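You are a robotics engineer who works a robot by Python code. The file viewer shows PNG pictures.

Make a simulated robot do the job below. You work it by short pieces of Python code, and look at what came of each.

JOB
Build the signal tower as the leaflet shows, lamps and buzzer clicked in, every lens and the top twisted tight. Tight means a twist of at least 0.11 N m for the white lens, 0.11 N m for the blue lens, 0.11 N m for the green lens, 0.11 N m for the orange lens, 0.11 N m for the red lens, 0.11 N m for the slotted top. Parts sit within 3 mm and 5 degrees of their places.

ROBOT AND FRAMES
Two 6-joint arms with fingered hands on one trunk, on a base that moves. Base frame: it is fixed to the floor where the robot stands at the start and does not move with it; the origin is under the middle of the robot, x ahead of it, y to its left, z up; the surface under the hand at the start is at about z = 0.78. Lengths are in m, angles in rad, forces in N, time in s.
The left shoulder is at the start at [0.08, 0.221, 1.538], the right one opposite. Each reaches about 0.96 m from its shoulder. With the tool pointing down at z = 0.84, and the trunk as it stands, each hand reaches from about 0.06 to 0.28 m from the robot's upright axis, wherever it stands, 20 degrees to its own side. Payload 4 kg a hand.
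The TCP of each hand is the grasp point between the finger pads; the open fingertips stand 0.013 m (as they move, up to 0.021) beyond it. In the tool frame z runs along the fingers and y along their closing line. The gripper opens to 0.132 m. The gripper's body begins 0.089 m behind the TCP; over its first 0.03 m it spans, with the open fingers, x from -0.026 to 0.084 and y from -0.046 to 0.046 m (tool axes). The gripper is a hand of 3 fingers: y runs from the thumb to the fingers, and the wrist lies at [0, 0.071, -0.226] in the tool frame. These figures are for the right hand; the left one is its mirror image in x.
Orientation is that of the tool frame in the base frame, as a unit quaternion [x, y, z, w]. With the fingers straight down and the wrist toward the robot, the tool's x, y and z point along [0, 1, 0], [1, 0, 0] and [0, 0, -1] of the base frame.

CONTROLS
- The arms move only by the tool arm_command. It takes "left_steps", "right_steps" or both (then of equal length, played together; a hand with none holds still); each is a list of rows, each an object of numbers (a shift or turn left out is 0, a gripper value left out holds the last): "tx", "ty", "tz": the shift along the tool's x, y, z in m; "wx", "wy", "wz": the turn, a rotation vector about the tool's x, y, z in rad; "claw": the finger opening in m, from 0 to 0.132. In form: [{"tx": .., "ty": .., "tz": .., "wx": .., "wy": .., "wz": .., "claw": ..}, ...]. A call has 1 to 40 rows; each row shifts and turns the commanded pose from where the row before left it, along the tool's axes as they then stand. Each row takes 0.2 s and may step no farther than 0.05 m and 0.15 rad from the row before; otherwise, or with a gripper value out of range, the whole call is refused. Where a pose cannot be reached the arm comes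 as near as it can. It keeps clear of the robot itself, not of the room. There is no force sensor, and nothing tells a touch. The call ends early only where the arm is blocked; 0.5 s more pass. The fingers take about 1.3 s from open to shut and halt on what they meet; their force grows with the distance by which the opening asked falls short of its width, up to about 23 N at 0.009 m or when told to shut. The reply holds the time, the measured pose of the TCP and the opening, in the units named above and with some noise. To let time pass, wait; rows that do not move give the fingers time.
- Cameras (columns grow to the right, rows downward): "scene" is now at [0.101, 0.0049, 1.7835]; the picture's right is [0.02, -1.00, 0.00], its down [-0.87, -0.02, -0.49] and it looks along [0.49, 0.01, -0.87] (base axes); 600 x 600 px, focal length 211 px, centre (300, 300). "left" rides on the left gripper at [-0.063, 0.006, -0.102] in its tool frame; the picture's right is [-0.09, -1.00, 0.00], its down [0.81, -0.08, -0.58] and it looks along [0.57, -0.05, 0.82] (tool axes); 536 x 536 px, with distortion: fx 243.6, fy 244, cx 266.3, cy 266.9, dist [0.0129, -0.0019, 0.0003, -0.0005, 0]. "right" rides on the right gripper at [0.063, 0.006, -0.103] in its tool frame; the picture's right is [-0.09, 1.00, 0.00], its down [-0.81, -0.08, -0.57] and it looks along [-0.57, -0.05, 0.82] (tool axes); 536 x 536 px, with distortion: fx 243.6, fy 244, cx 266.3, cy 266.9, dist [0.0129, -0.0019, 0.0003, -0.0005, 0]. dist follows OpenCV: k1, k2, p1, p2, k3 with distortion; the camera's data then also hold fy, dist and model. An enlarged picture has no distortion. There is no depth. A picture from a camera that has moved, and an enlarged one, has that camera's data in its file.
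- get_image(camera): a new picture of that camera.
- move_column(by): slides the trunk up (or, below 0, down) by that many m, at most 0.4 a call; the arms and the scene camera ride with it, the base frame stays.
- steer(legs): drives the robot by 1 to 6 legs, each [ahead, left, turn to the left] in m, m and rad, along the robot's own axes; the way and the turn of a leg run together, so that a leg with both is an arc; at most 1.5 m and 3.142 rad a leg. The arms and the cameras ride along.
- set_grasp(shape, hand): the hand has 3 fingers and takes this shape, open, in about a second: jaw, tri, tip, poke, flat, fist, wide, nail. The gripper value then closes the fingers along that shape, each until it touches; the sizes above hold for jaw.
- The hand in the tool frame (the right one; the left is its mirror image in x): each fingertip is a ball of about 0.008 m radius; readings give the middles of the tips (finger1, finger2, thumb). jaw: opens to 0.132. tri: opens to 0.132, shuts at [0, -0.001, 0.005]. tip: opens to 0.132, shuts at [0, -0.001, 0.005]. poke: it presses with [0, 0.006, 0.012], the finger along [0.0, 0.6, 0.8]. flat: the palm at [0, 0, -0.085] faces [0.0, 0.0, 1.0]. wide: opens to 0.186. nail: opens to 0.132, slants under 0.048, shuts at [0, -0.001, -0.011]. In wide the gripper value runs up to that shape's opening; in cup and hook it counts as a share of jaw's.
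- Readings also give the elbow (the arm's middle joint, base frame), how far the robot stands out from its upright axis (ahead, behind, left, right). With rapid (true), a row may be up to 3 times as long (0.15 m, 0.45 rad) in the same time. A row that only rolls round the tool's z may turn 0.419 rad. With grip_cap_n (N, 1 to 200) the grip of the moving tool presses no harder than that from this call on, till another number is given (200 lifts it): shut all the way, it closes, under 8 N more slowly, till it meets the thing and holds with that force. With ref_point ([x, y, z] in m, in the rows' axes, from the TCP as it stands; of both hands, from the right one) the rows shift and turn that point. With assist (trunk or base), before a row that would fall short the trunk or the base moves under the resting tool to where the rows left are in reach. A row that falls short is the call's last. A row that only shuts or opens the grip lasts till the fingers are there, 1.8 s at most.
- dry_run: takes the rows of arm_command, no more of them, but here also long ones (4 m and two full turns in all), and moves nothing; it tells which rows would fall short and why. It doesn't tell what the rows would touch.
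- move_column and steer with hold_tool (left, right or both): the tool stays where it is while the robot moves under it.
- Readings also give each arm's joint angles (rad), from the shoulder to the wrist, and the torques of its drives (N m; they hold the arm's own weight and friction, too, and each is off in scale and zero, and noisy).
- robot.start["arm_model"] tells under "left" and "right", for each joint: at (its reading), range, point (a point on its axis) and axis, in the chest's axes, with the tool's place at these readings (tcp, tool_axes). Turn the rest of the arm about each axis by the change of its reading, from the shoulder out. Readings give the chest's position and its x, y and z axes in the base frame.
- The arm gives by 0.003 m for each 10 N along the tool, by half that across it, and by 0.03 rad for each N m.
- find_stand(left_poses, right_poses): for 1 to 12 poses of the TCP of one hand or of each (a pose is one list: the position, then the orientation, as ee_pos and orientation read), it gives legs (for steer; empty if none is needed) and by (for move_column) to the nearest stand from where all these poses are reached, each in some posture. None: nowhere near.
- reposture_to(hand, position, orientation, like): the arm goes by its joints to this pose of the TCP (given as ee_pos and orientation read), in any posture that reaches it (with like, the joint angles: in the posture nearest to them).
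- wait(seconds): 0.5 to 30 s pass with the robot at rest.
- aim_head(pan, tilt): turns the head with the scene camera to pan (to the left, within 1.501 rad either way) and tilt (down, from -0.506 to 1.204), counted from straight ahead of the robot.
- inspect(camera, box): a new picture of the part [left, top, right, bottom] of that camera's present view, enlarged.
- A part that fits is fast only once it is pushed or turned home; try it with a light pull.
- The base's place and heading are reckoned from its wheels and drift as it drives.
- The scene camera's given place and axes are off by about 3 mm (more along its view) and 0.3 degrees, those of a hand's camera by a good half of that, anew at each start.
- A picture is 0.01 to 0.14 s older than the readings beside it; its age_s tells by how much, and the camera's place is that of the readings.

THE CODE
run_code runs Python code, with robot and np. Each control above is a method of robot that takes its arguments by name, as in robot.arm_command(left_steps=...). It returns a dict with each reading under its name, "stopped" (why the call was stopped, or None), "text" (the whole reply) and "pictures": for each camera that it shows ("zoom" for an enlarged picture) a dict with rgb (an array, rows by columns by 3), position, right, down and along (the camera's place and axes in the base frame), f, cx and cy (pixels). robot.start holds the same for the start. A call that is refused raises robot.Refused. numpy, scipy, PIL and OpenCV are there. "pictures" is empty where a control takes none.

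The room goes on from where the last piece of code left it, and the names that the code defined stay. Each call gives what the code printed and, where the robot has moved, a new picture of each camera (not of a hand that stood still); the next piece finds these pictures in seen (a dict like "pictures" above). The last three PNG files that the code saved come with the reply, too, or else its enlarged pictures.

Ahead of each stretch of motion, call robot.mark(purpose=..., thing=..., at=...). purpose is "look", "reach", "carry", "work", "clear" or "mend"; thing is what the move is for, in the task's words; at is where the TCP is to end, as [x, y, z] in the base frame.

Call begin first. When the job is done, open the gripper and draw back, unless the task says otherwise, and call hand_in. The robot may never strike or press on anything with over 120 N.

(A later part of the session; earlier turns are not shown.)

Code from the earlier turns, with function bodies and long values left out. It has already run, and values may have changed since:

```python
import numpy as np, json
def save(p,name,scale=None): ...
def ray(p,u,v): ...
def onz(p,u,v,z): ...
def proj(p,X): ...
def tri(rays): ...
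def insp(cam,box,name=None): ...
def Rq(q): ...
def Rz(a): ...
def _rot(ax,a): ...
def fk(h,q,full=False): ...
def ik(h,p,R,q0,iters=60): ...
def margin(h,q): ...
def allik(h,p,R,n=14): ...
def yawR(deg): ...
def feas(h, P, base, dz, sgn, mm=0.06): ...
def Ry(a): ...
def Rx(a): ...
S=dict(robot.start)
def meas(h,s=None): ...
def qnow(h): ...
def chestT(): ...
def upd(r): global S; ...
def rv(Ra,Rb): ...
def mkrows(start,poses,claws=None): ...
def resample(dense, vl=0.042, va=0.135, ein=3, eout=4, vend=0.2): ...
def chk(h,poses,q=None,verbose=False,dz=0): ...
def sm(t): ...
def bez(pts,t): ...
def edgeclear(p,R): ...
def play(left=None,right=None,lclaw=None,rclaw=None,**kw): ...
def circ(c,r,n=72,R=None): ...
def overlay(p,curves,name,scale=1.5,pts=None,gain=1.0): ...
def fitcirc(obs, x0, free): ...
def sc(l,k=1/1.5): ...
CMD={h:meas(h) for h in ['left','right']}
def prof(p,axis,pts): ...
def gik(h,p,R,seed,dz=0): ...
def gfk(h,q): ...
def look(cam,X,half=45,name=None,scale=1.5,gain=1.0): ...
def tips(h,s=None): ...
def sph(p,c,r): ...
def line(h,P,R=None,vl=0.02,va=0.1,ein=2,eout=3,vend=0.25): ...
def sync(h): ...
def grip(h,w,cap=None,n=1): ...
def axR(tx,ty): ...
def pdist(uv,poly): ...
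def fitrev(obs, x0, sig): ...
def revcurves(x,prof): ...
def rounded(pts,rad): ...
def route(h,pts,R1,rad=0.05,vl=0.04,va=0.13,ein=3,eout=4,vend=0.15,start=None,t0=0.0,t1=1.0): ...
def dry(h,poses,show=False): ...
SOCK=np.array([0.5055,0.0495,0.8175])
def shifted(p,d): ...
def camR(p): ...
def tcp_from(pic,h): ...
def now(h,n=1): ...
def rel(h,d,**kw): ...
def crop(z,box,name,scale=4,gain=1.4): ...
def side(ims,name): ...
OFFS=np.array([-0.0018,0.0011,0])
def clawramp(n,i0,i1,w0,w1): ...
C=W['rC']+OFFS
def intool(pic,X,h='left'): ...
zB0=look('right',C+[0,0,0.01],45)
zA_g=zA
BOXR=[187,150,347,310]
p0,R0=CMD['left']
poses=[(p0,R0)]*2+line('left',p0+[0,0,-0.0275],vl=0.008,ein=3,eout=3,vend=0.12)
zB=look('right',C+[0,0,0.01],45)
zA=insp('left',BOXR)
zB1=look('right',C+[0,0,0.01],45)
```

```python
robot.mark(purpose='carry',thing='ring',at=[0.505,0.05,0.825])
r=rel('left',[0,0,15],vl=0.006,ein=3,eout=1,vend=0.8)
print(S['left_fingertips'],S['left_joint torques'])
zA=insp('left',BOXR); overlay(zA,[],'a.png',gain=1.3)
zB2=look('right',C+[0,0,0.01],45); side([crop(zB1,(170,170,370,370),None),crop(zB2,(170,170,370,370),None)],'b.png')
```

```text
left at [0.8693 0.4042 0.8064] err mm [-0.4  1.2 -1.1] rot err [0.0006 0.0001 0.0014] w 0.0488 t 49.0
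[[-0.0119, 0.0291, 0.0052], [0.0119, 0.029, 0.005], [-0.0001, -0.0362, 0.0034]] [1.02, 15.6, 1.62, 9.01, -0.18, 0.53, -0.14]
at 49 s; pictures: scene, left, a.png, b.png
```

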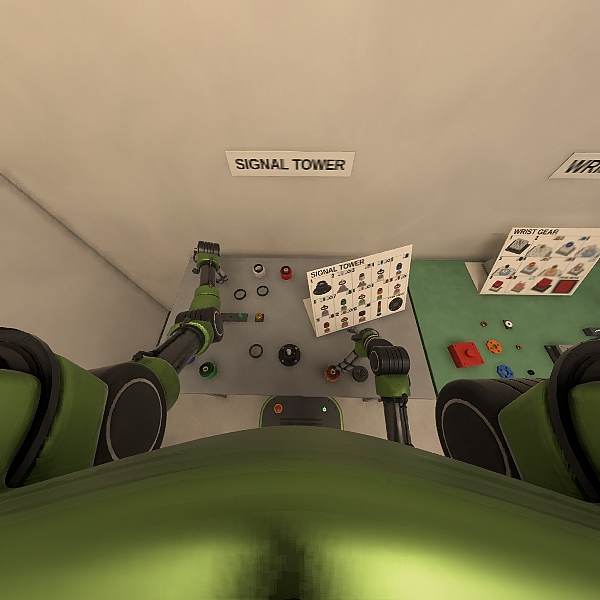

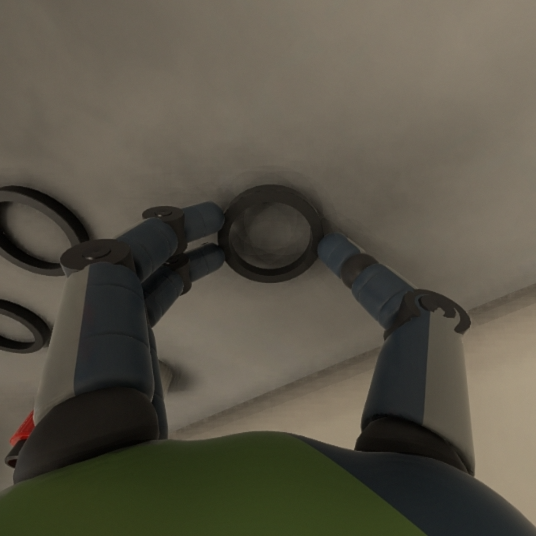

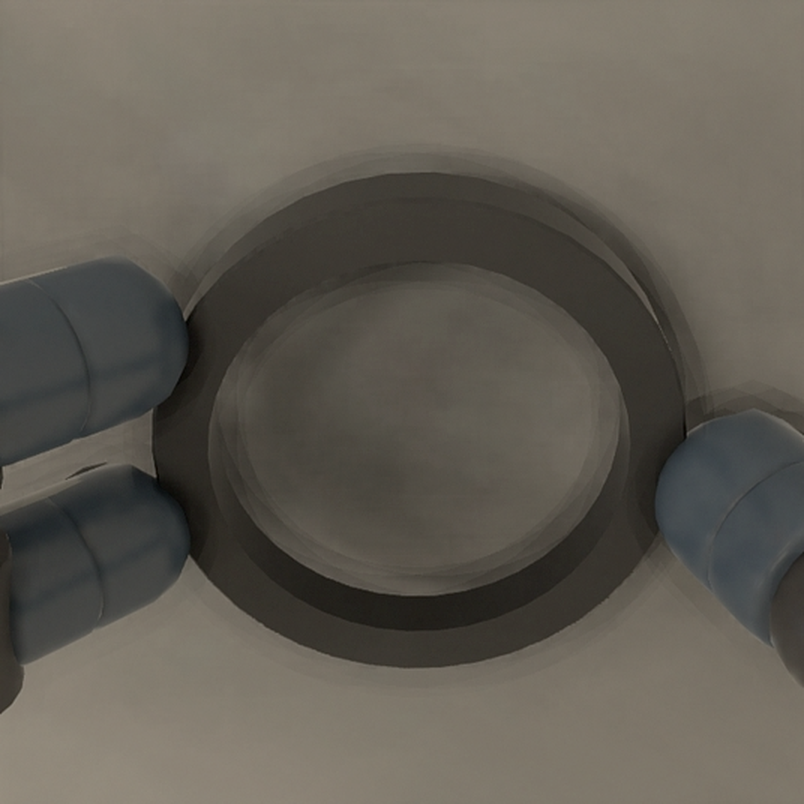

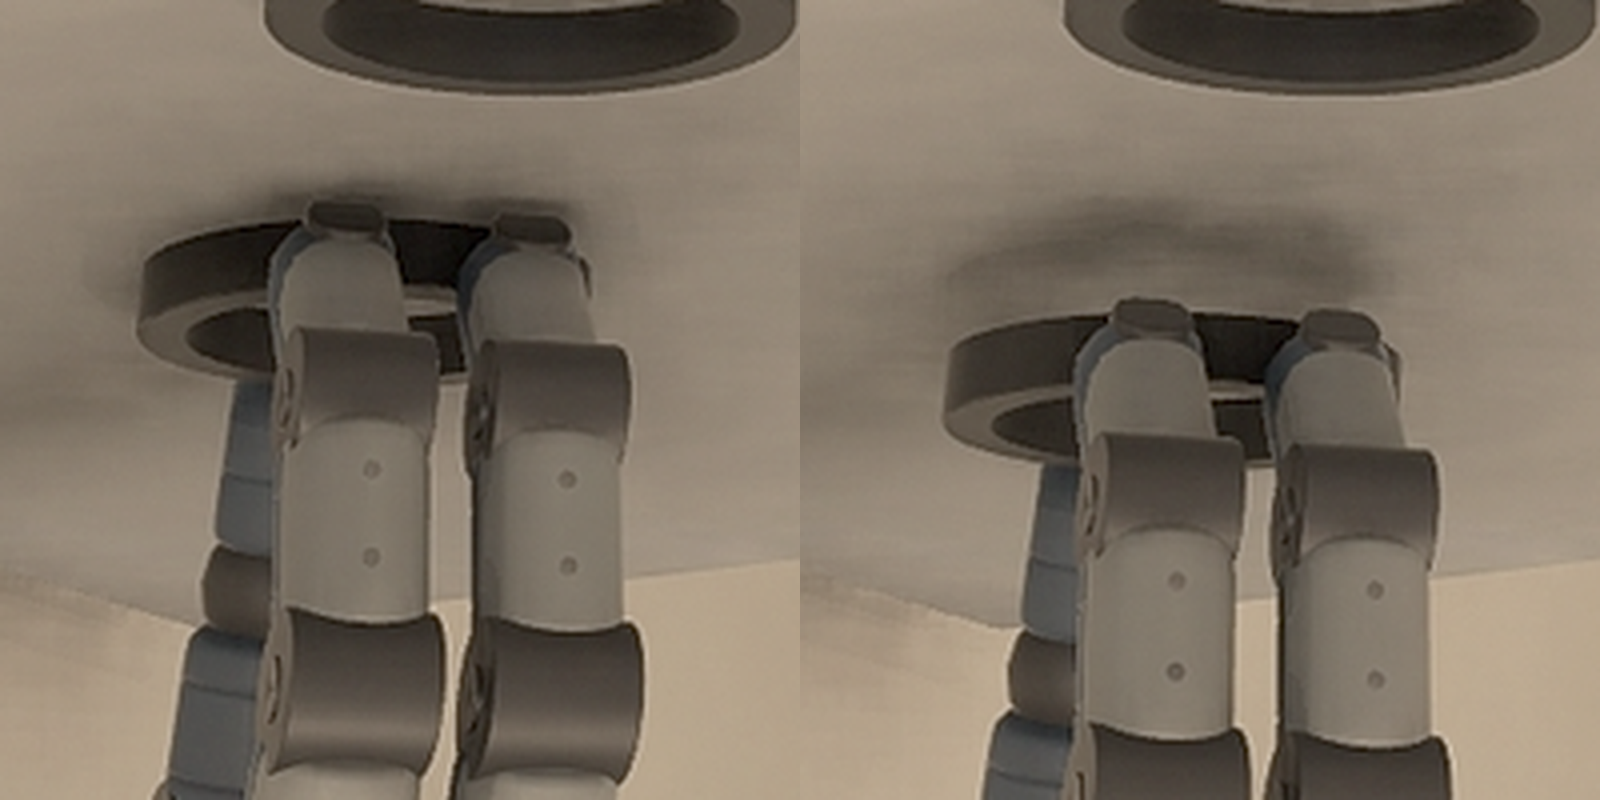

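```python
def toolpic(pic,h='left'):
    # picture with camera pose expressed in an upright tool-fixed frame (x_t, -y_t, -z_t)
    p,R=tcp_from(pic,h); F=np.diag([1,-1,-1.])@R.T; q=dict(pic)
    q['position']=F@(np.array(pic['position'])-p)
    for a in ['right','down','along']: q[a]=F@np.array(pic[a])
    return q
FL=np.diag([1,-1,-1.])
zT=toolpic(zA)
xr,e=fitrev([(zT,0,0.022,sc([(209,445),(629,440),(420,261),(420,630)])),(zT,-0.0004,0.028,sc([(152,440),(686,430),(420,667)])),(zT,-0.0077,0.028,sc([(420,172)])),(zT,-0.008,0.022,sc([(420,596)]))],[0,0,-0.0095,0,0],[.01,.01,.003,.02,.02])
print(xr,e)
ringT=FL@xr[:3]; print('ring top in tool',ringT)
AX=np.array([0.5043,0.0504]); ZS=0.8155
Rr=yawR(-150)@Rx(-0.02)
Pa=np.r_[AX,ZS+0.005+0.003+0.008]-Rr@ringT; print(Pa)
p0=CMD['left'][0]
poses=route('left',[np.r_[p0[:2],0.885],np.r_[Pa[:2],0.885],Pa],Rr,rad=[0.06,0.022],eout=5,vend=0.1)
chk('left',poses)
for p,R in poses[-8:]: print(p)
```

```text
[ 0.0004  0.0017 -0.011  -0.0101 -0.0021] 1.21
ring top in tool [ 0.0004 -0.0017  0.011 ]
[0.5028 0.05   0.8426]
chk left: n=19 margin 0.297 err 0.0001 maxdq 0.20 elbow z 1.013 qend [-0.82 -0.28  2.1  -0.66 -1.64 -1.9 ]
[0.5994 0.1429 0.885 ]
[0.5712 0.1158 0.885 ]
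[0.543  0.0887 0.885 ]
[0.5199 0.0664 0.885 ]
[0.5046 0.0516 0.875 ]
[0.5028 0.05   0.8574]
[0.5028 0.05   0.8465]
[0.5028 0.05   0.8426]
at 49 s; pictures: none, as the robot has not moved
```

```python
r=play(left=poses)
print(S['left_fingertips'])
zA=insp('left',BOXR); overlay(zA,[],'a.png',gain=1.5)
zB=look('right',SOCK+[0,0,0.005],55,'b.png',gain=1.5)
```

```text
left at [0.5061 0.0497 0.849 ] err mm [ 3.3 -0.3  6.4] rot err [ 0.0006 -0.0096  0.0045] w 0.0006 t 53.4
[[-0.0119, 0.0069, 0.0042], [0.012, 0.0059, 0.0042], [0.0006, -0.0072, 0.003]]
at 53 s; pictures: scene, left, a.png, b.png
```

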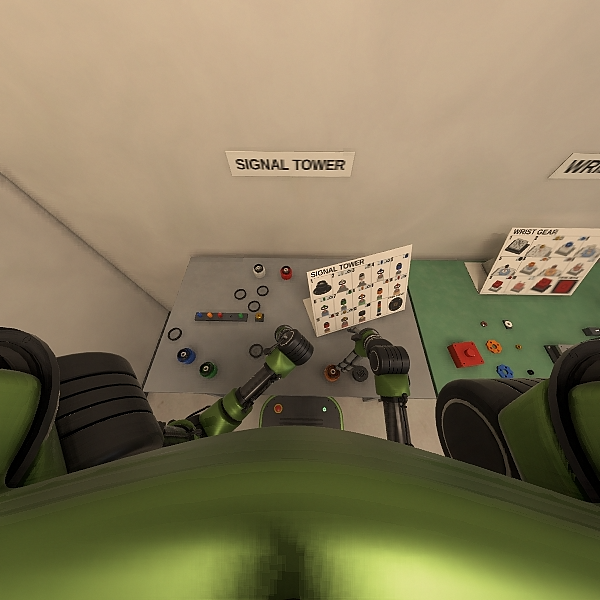

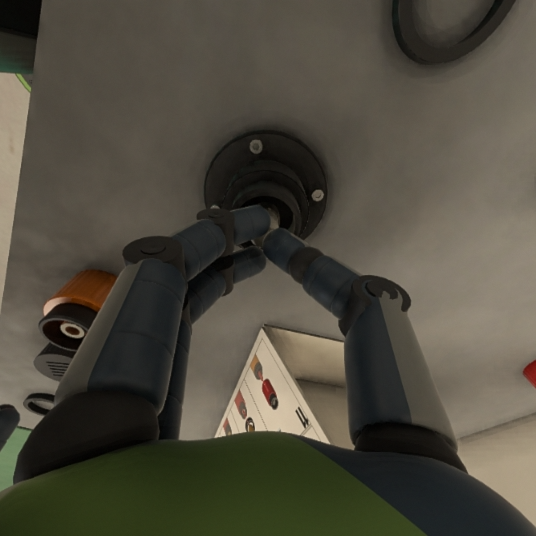

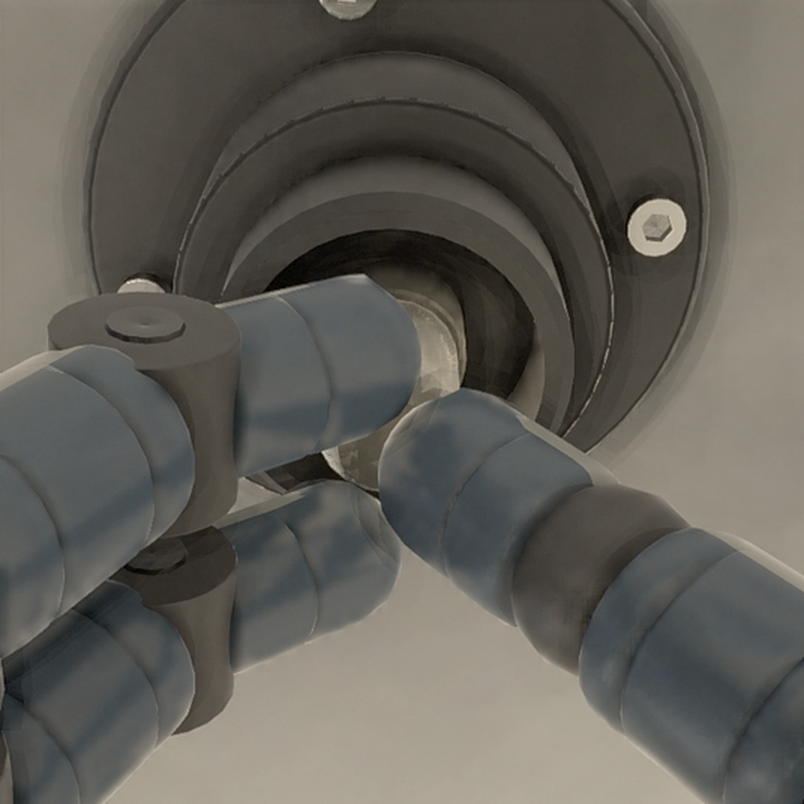

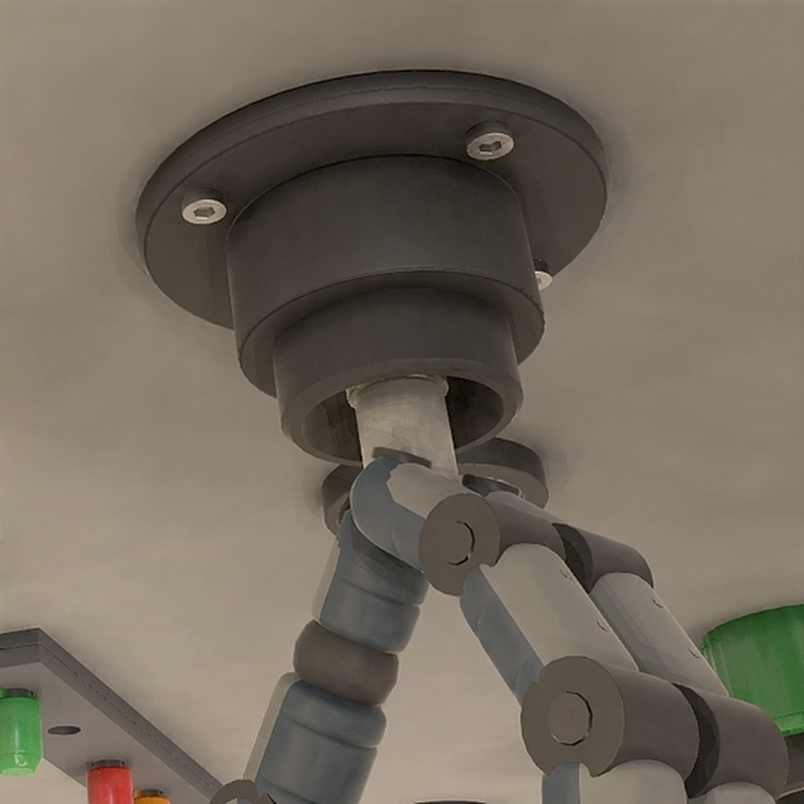

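```python
zs4=insp('scene',[190,255,290,355],'a.png')
robot.mark(purpose='mend',thing='ring',at=(CMD['left'][0]+[0,0,0.045]).tolist())
poses=line('left',CMD['left'][0]+[0,0,0.045],vl=0.02)
r=play(left=poses)
r=upd(robot.set_grasp(shape='nail',hand='left')); print(r['left_fingertips'],r['left_width'],r['left_shape'],r['left_ee_pos'])
zB=look('right',SOCK+[0,0,0.005],55,'b.png',gain=1.5)
```

```text
left at [0.505  0.0484 0.8867] err mm [ 2.2 -1.6 -0.9] rot err [0.0022 0.0011 0.0027] w 0.0 t 54.8
[[-0.0115, 0.0705, 0.0071], [0.012, 0.0722, 0.0072], [0.0002, -0.072, 0.006]] 0.1321 nail [0.5051, 0.0483, 0.8868]
at 56 s; pictures: scene, left, a.png, b.png
```

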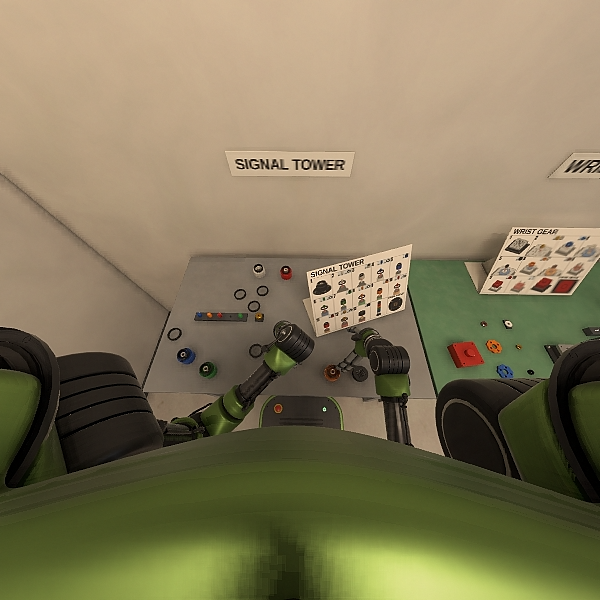

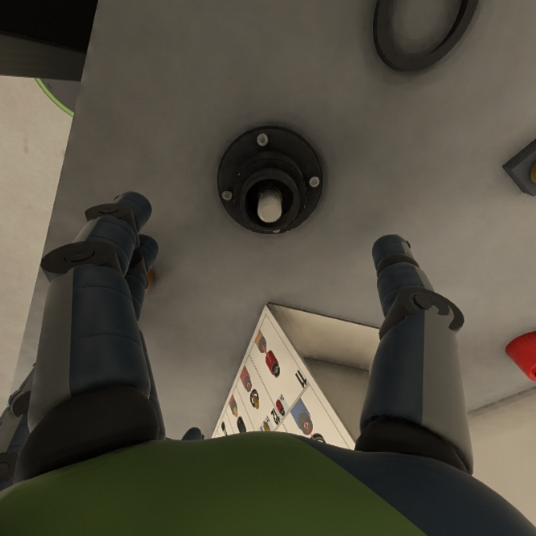

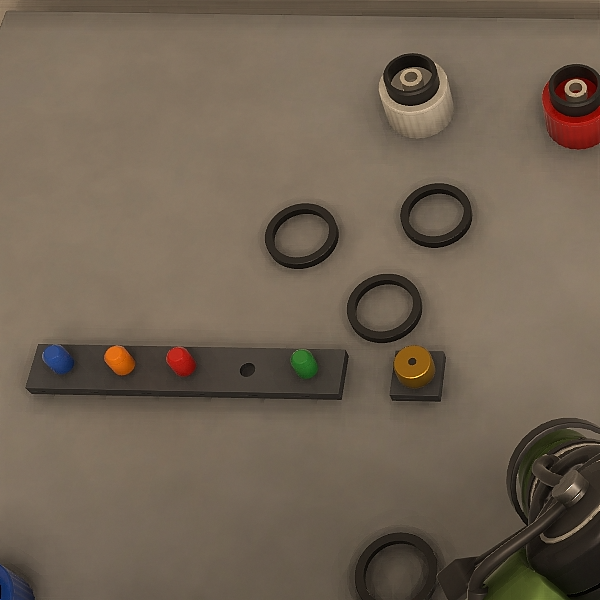

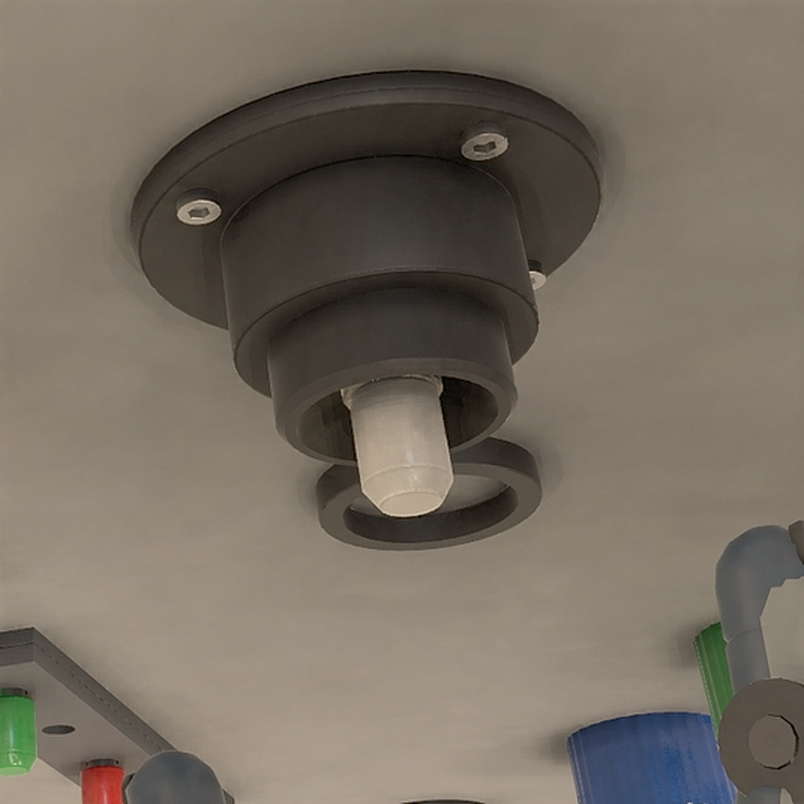

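```python
r=grip('left',0.064,cap=200)
pl,Rl=CMD['left']
zB=look('right',pl+[0,0,-0.005],50); overlay(zB,[sph(shifted(zB,0),c,0.008) for c in tips('left')],'b.png',scale=2,gain=1.6)
zA=insp('left',[150,140,390,380]); overlay(zA,[],'a.png',scale=2,gain=1.5)
```

```text
left grip w 0.0651 tips [[-0.0122, 0.0343, 0.0018], [0.0118, 0.0346, 0.0017], [0.0002, -0.0318, -0.0015]] at [0.5051 0.0483 0.8867] err [ 2.3 -1.7 -0.9] t 58.0
at 58 s; pictures: scene, left, b.png, a.png
```

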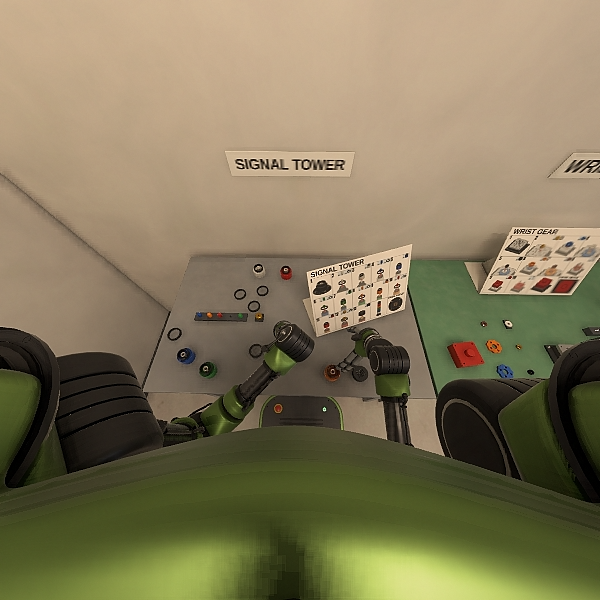

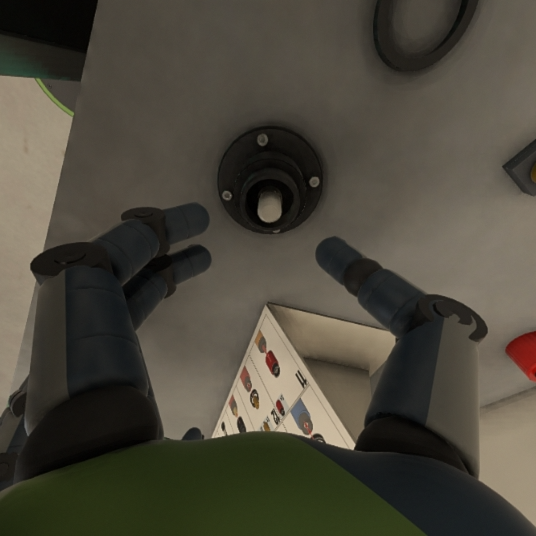

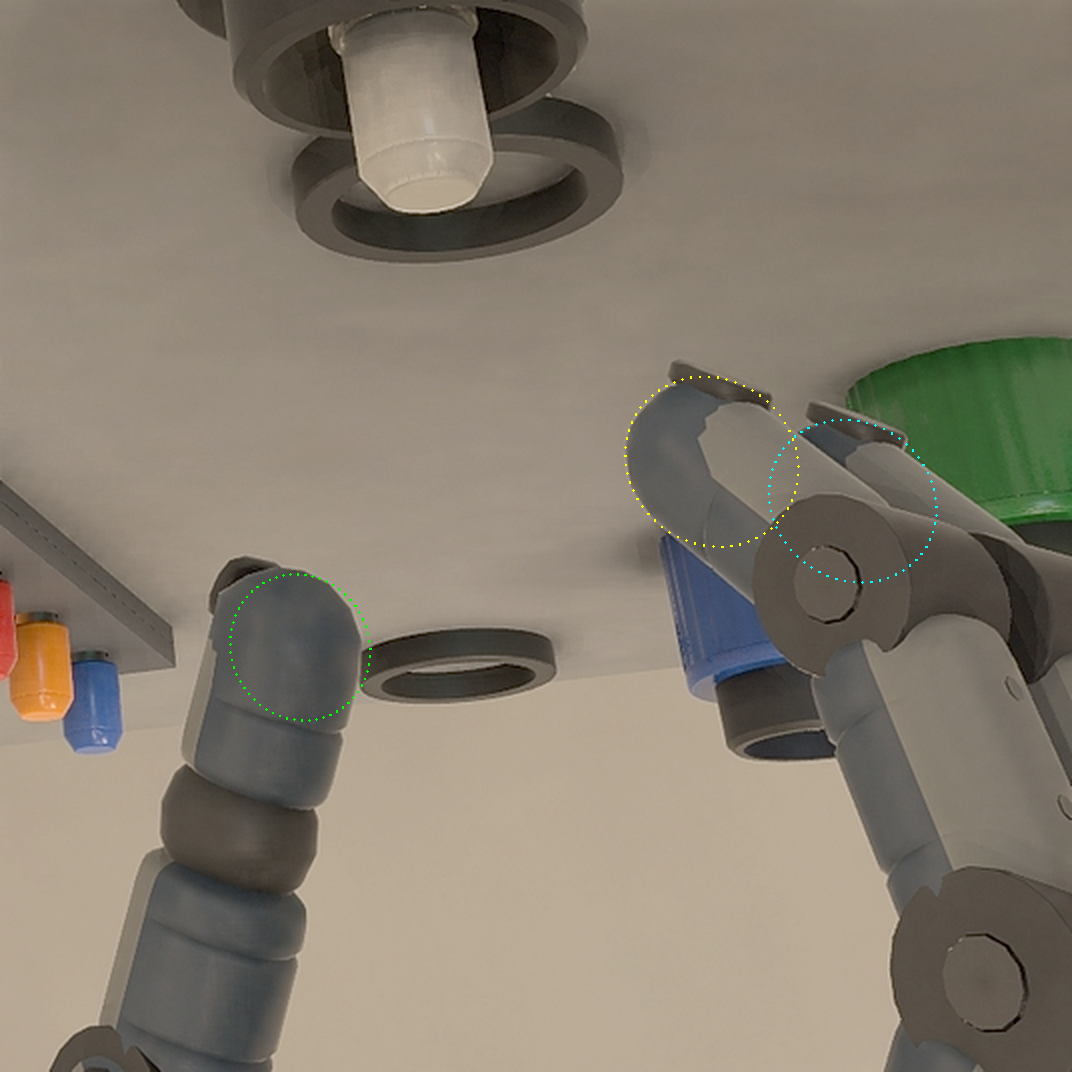

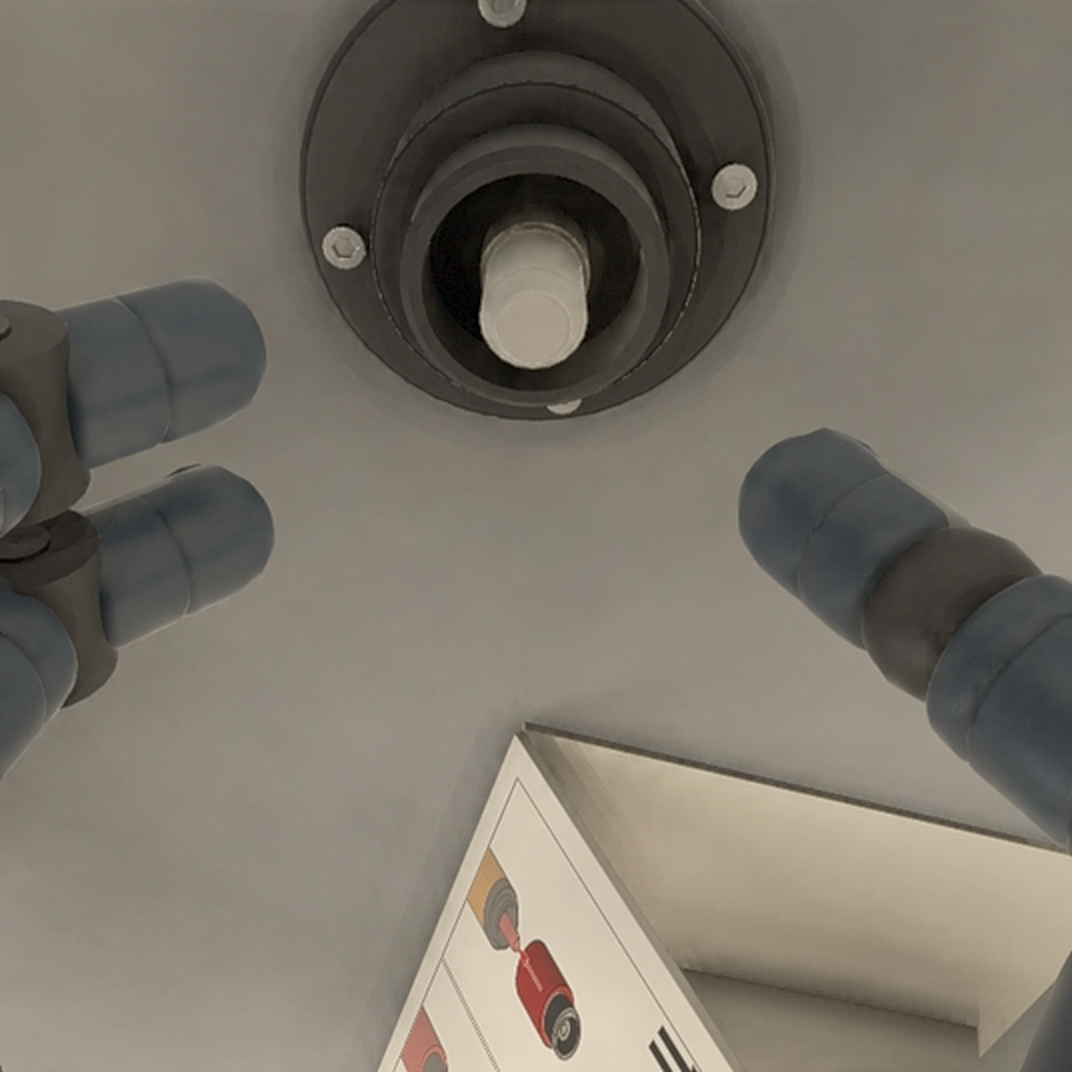

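```python
tp=tips('left'); print(tp, meas('left')[0], CMD['left'][0])
zBs=shifted(zB,0)
for i,uv in [(1,(677,360)),(0,(815,402)),(2,(243,556))]:
    print(i,prof(zBs,tp[i][:2],sc([uv],0.5)))
print('lamp top',prof(zBs,[0.5068,0.049],sc([(433,193)],0.5)))
C2=onz(zs4,384.5,308,0.7837)+OFFS; print(C2)
print('racks',onz(zs4,348,351,0.79)+OFFS,onz(zs4,394,351,0.79)+OFFS,onz(zs4,446,352,0.79)+OFFS)
for y_ in [-90,-100,-110]:
    print(y_,gik('left',np.r_[C2[:2],0.79],yawR(y_),qnow('left')))
```

```text
[[0.4693 0.0416 0.8856]
 [0.4811 0.0207 0.8857]
 [0.5327 0.0641 0.8876]] [0.5051 0.0483 0.8867] [0.5028 0.05   0.8876]
1 [(0.0011, 0.8753)]
0 [(0.0012, 0.8751)]
2 [(0.0053, 0.8767)]
lamp top [(0.0002, 0.8418)]
[0.7221 0.2201 0.7837]
racks [0.6823 0.241  0.79  ] [0.6829 0.2069 0.79  ] [0.6828 0.1682 0.79  ]
-90 (array([-0.1443,  0.2382,  1.3845, -0.6943, -1.7056, -1.4934]), np.float64(5.9280832313736935e-05))
-100 (array([-0.1459,  0.2032,  1.4316, -0.6958, -1.6038, -1.634 ]), np.float64(3.903341031809884e-05))
-110 (array([-0.1427,  0.169 ,  1.4765, -0.6803, -1.499 , -1.7774]), np.float64(3.189276204572782e-05))
at 58 s; pictures: none, as the robot has not moved
```

```python
Rg=yawR(-100)@Rx(-0.04)
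Pa=np.r_[C2[:2],0.825]-Rg@[0.0005,0.001,0]*[1,1,0]
robot.mark(purpose='mend',thing='ring',at=[float(Pa[0]),float(Pa[1]),0.79])
p0=CMD['left'][0]
poses=route('left',[np.r_[Pa[:2],0.885],Pa],Rg,rad=0.055)
chk('left',poses)
if dry('left',poses):
    r=play(left=poses,lclaw=[0.075])
    print(S['left_fingertips'],S['left_joint torques'])
    zA=insp('left',BOXR); overlay(zA,[circ(np.r_[C2[:2],0.783],0.028),circ(np.r_[C2[:2],0.783],0.022)],'a.png',gain=1.3)
    zB=look('right',C2+[0,0,0.01],45,'b.png',gain=1.4)
```

```text
chk left: n=12 margin 0.219 err 0.0001 maxdq 0.11 elbow z 1.013 qend [-0.12  0.2   1.54 -0.66 -1.68 -1.72]
left at [0.7224 0.2196 0.8253] err mm [ 0.7 -1.6  0.3] rot err [ 0.0002  0.0044 -0.0038] w 0.0746 t 60.9
[[-0.012, 0.0447, 0.0058], [0.0117, 0.0442, 0.0054], [0.0, -0.0457, 0.0032]] [0.95, 10.28, 1.89, 8.74, -0.43, 0.5, 0.05]
at 61 s; pictures: scene, left, a.png, b.png
```

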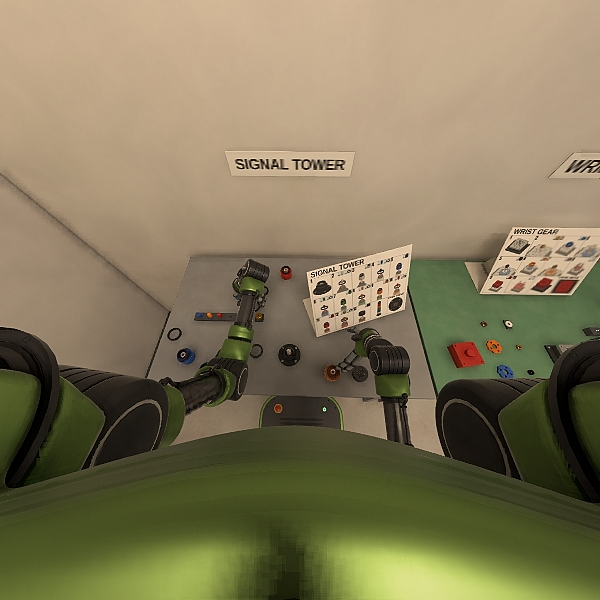

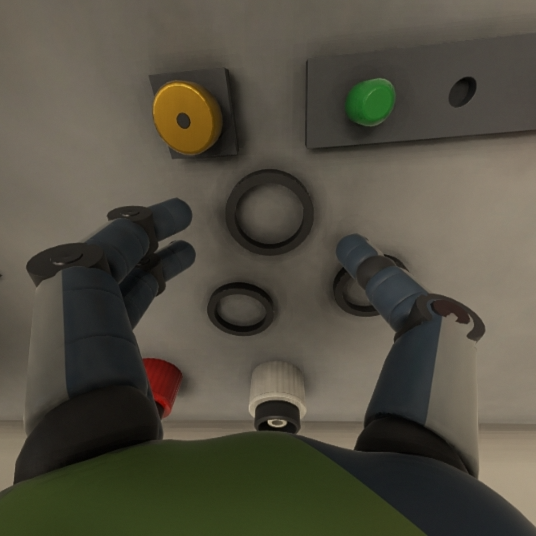

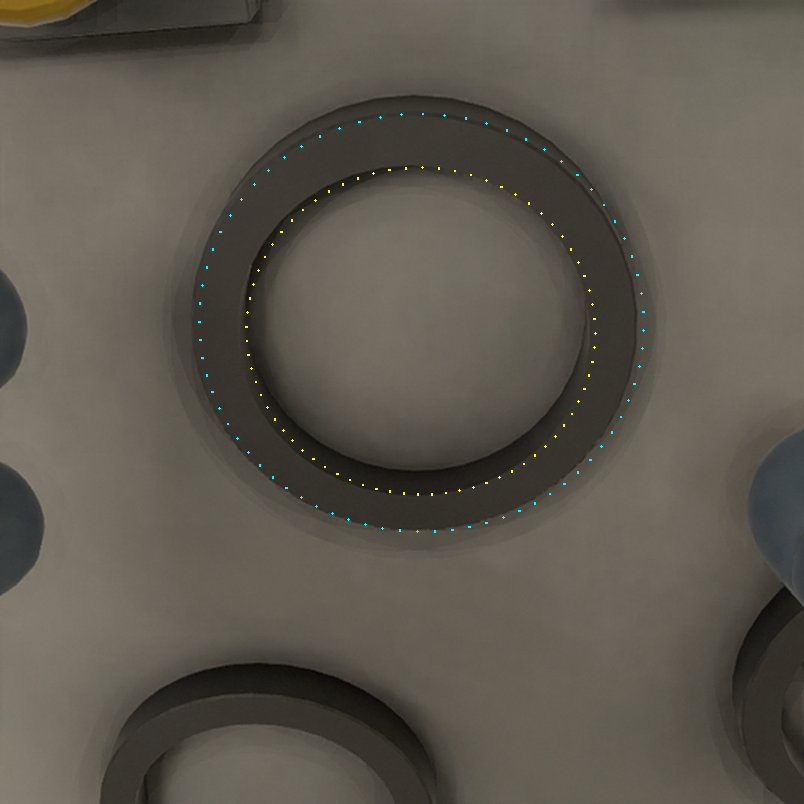

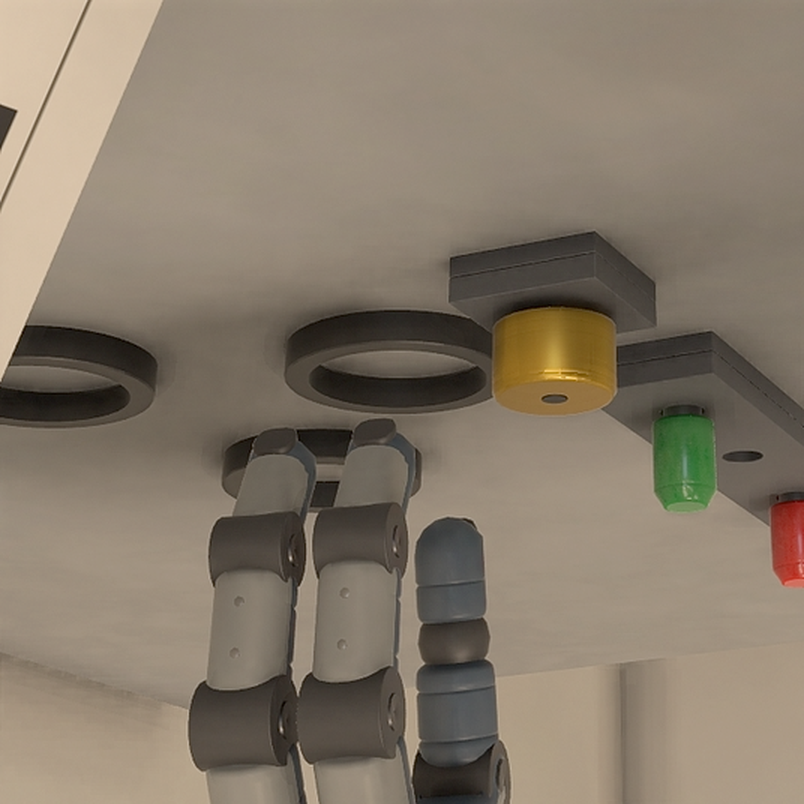

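```python
xc,e=fitrev([(zA,0,0.022,sc([(240,330),(590,330),(415,166),(415,493)])),(zA,-0.0004,0.028,sc([(193,330),(637,330),(415,530)])),(zA,-0.0077,0.028,sc([(413,95)]))],np.r_[C2[:2],0.783,0,0],[.01,.01,.003,.002,.002]); print(xc,e)
v=intool(zA,xc[:3]); print(v)
R0=CMD['left'][1]
d=R0@(v-np.array([0.0004,0.0025,0.008])); print(d)
d[2]=0.7915-CMD['left'][0][2]
poses=line('left',CMD['left'][0]+d,vl=0.008,ein=2,eout=4,vend=0.12)
r=play(left=poses,lclaw=[0.066])
print(S['left_fingertips'],S['left_joint torques'],now('left')[0])
zA=insp('left',BOXR); overlay(zA,[],'a.png',gain=1.3)
zB=look('right',C2+[0,0,0.01],45); crop(zB,(150,150,390,370),'b.png')
```

```text
[0.7216 0.2193 0.7834 0.     0.    ] 0.32
[ 0.0006 -0.0014  0.0422]
[ 0.0006  0.0025 -0.0343]
left at [0.7232 0.2218 0.7915] err mm [ 0.9 -1.9  0. ] rot err [ 0.0001  0.0024 -0.0038] w 0.0659 t 62.8
[[-0.0125, 0.0413, 0.0012], [0.0118, 0.0409, 0.0018], [0.0, -0.0414, -0.0009]] [0.64, 9.54, 1.93, 7.62, -0.51, 0.4, 0.17] [0.7225 0.2229 0.7915]
at 63 s; pictures: scene, left, a.png, b.png
```

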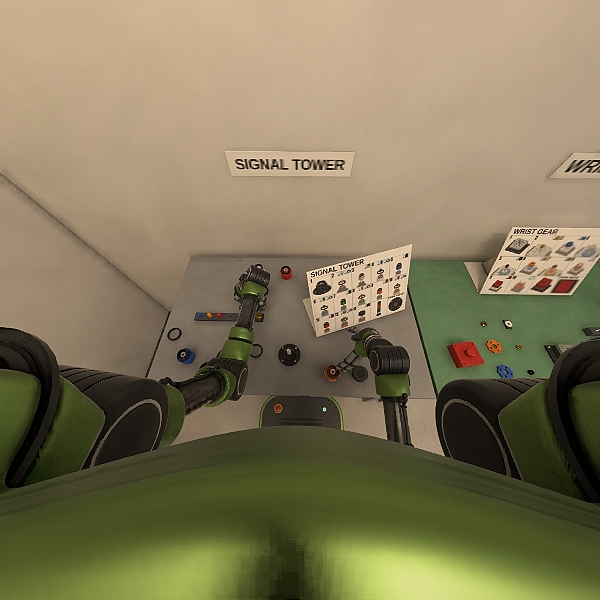

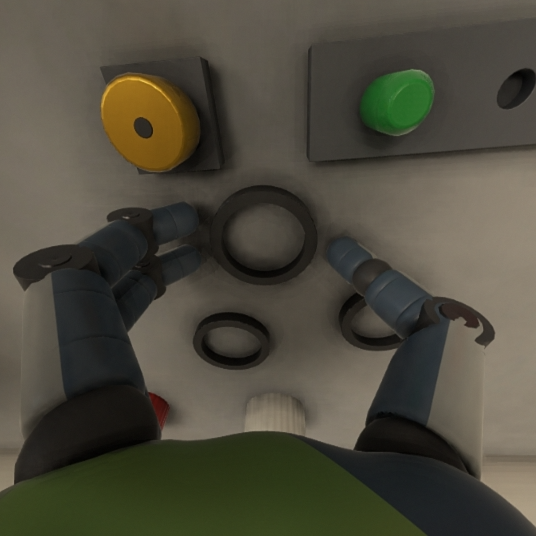

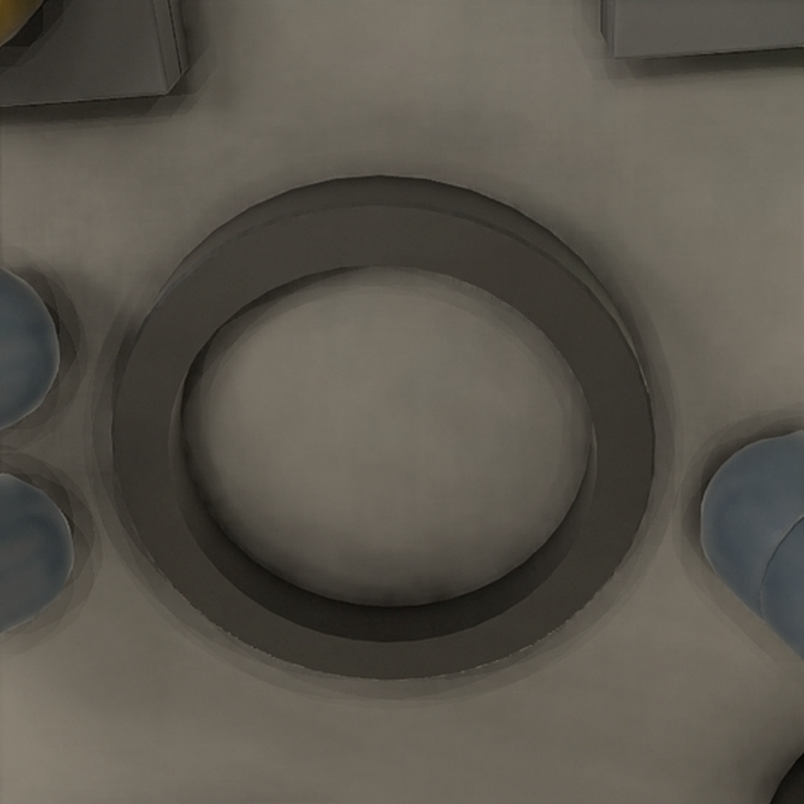

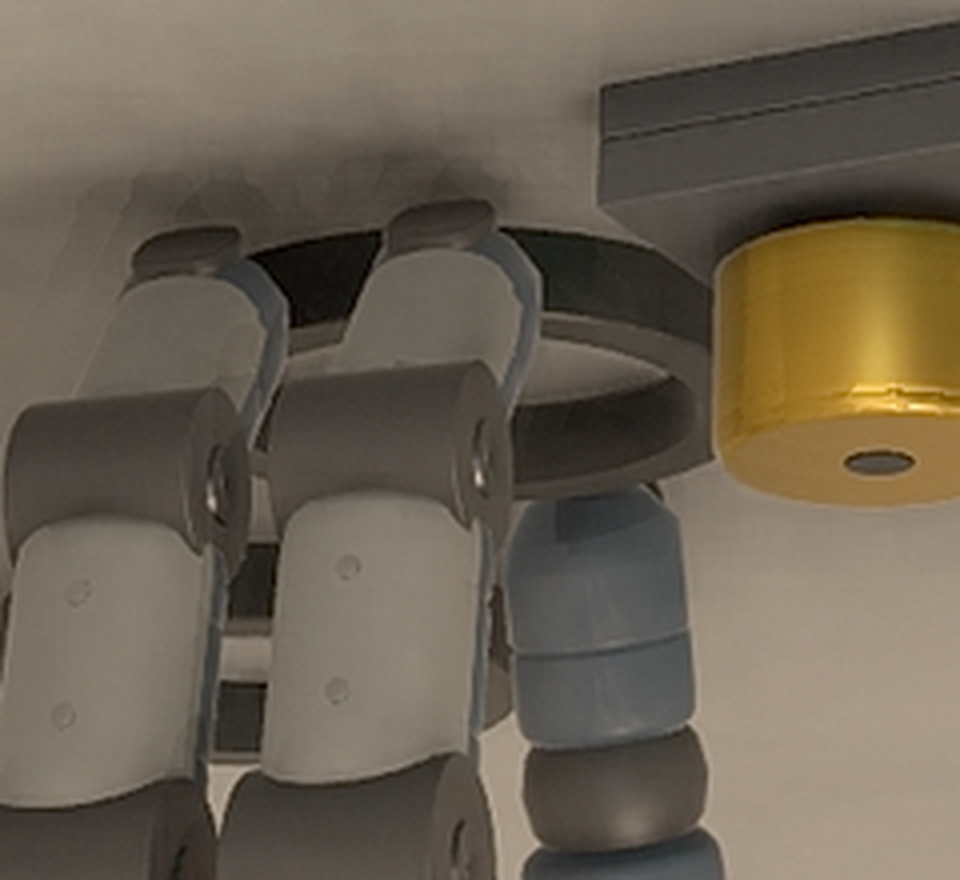

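```python
p0,R0=CMD['left']
poses=[(p0+[0,0,-0.001],R0),(p0+[0,0,-0.003],R0),(p0+[0,0,-0.005],R0),(p0+[0,0,-0.006],R0)]
r=play(left=poses,lclaw=[0.061,0.057])
print(S['left_fingertips'],S['left_joint torques'],now('left')[0])
zA=insp('left',BOXR); overlay(zA,[],'a.png',gain=1.3)
zB=look('right',C2+[0,0,0.01],45); crop(zB,(150,150,390,370),'b.png')
```

```text
left at [0.7246 0.2222 0.788 ] err mm [ 2.3 -1.5  2.5] rot err [ 0.0019  0.0003 -0.0017] w 0.0601 t 64.2
[[-0.0124, 0.0345, -0.0023], [0.0123, 0.0348, -0.0024], [-0.0008, -0.0321, -0.0047]] [0.94, 8.39, 1.65, 6.02, -0.29, 0.59, 0.11] [0.7243 0.2226 0.7885]
at 64 s; pictures: scene, left, a.png, b.png
```

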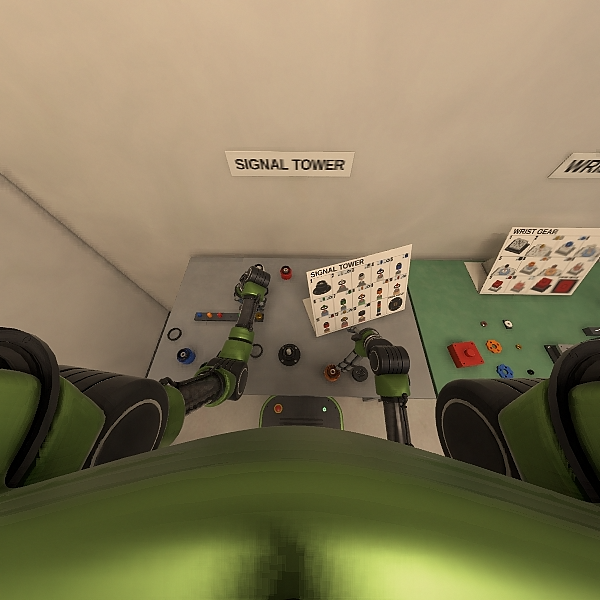

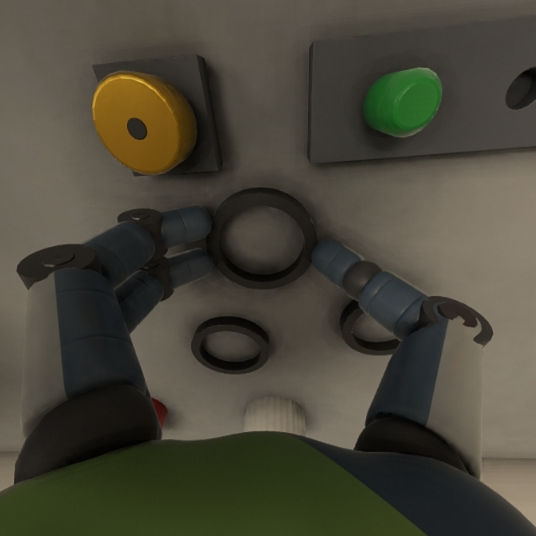

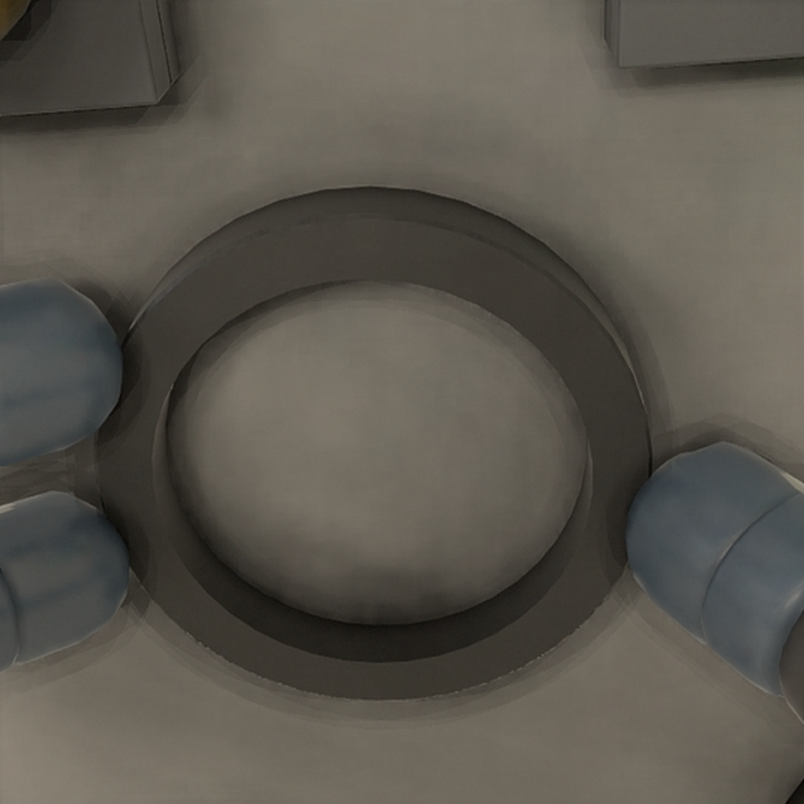

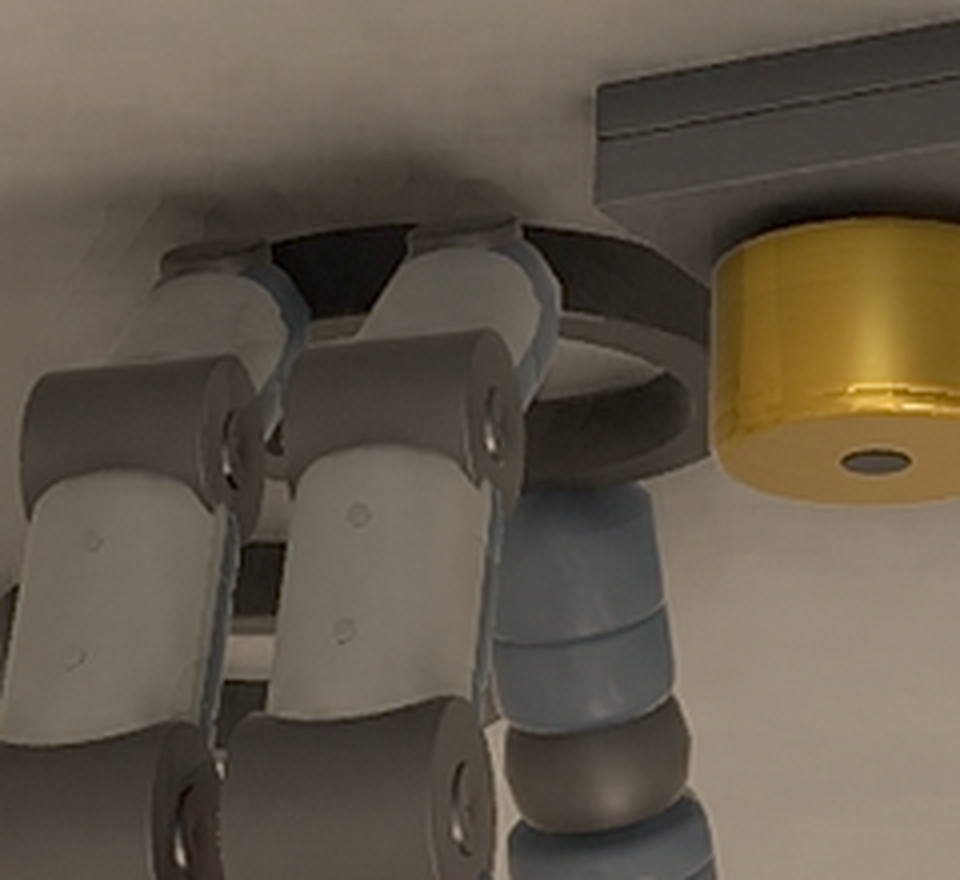

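```python
r=grip('left',0.0,cap=3)
zA0=insp('left',BOXR)
r=rel('left',[0,0,14],vl=0.006,ein=2,eout=1,vend=0.8)
print(S['left_fingertips'])
zA1=insp('left',BOXR); zB1=look('right',C2+[0,0,0.02],45)
r=upd(robot.wait(seconds=1.0)); print(S['left_fingertips'],S['left_width'],S['clock'])
zA2=insp('left',BOXR); zB2=look('right',C2+[0,0,0.02],45)
side([crop(z,(0,100,536,500),None,1) for z in (zA0,zA1,zA2)],'a.png')
side([crop(z,(150,150,390,370),None,3) for z in (zB1,zB2)],'b.png')
def colprof(z,u,v0,v1):
    g=np.asarray(z['rgb']).astype(float).mean(2)[v0:v1,u-6:u+7].mean(1); d=np.abs(np.gradient(g)); i=d.argmax(); w=d[max(i-2,0):i+3]
    return v0+float((w*np.arange(max(i-2,0),max(i-2,0)+len(w))).sum()/w.sum())
for z in (zA0,zA1,zA2): print([round(colprof(z,252,a,b),2) for a,b in [(110,135),(178,200),(405,428),(455,480)]])
```

```text
left grip w 0.0588 tips [[-0.0118, 0.0341, -0.0046], [0.011, 0.0341, -0.0035], [-0.0005, -0.0332, -0.0049]] at [0.724  0.2215 0.7865] err [ 1.7 -2.2  1. ] t 65.0
left at [0.7231 0.2244 0.7999] err mm [0.8 0.7 0.4] rot err [-0.0019  0.0026 -0.0038] w 0.0396 t 66.4
[[-0.0123, 0.0286, -0.0115], [0.0117, 0.0274, -0.0113], [0.0005, -0.0296, -0.0116]]
[[-0.0121, 0.0072, -0.0115], [0.0121, 0.0055, -0.0113], [-0.0002, -0.0072, -0.0124]] 0.0001 67.8
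[127.25, 191.15, 421.3, 472.41]
[126.31, 178.39, 407.57, 457.47]
[110.86, 178.4, 406.7, 455.87]
at 68 s; pictures: scene, left, a.png, b.png
```

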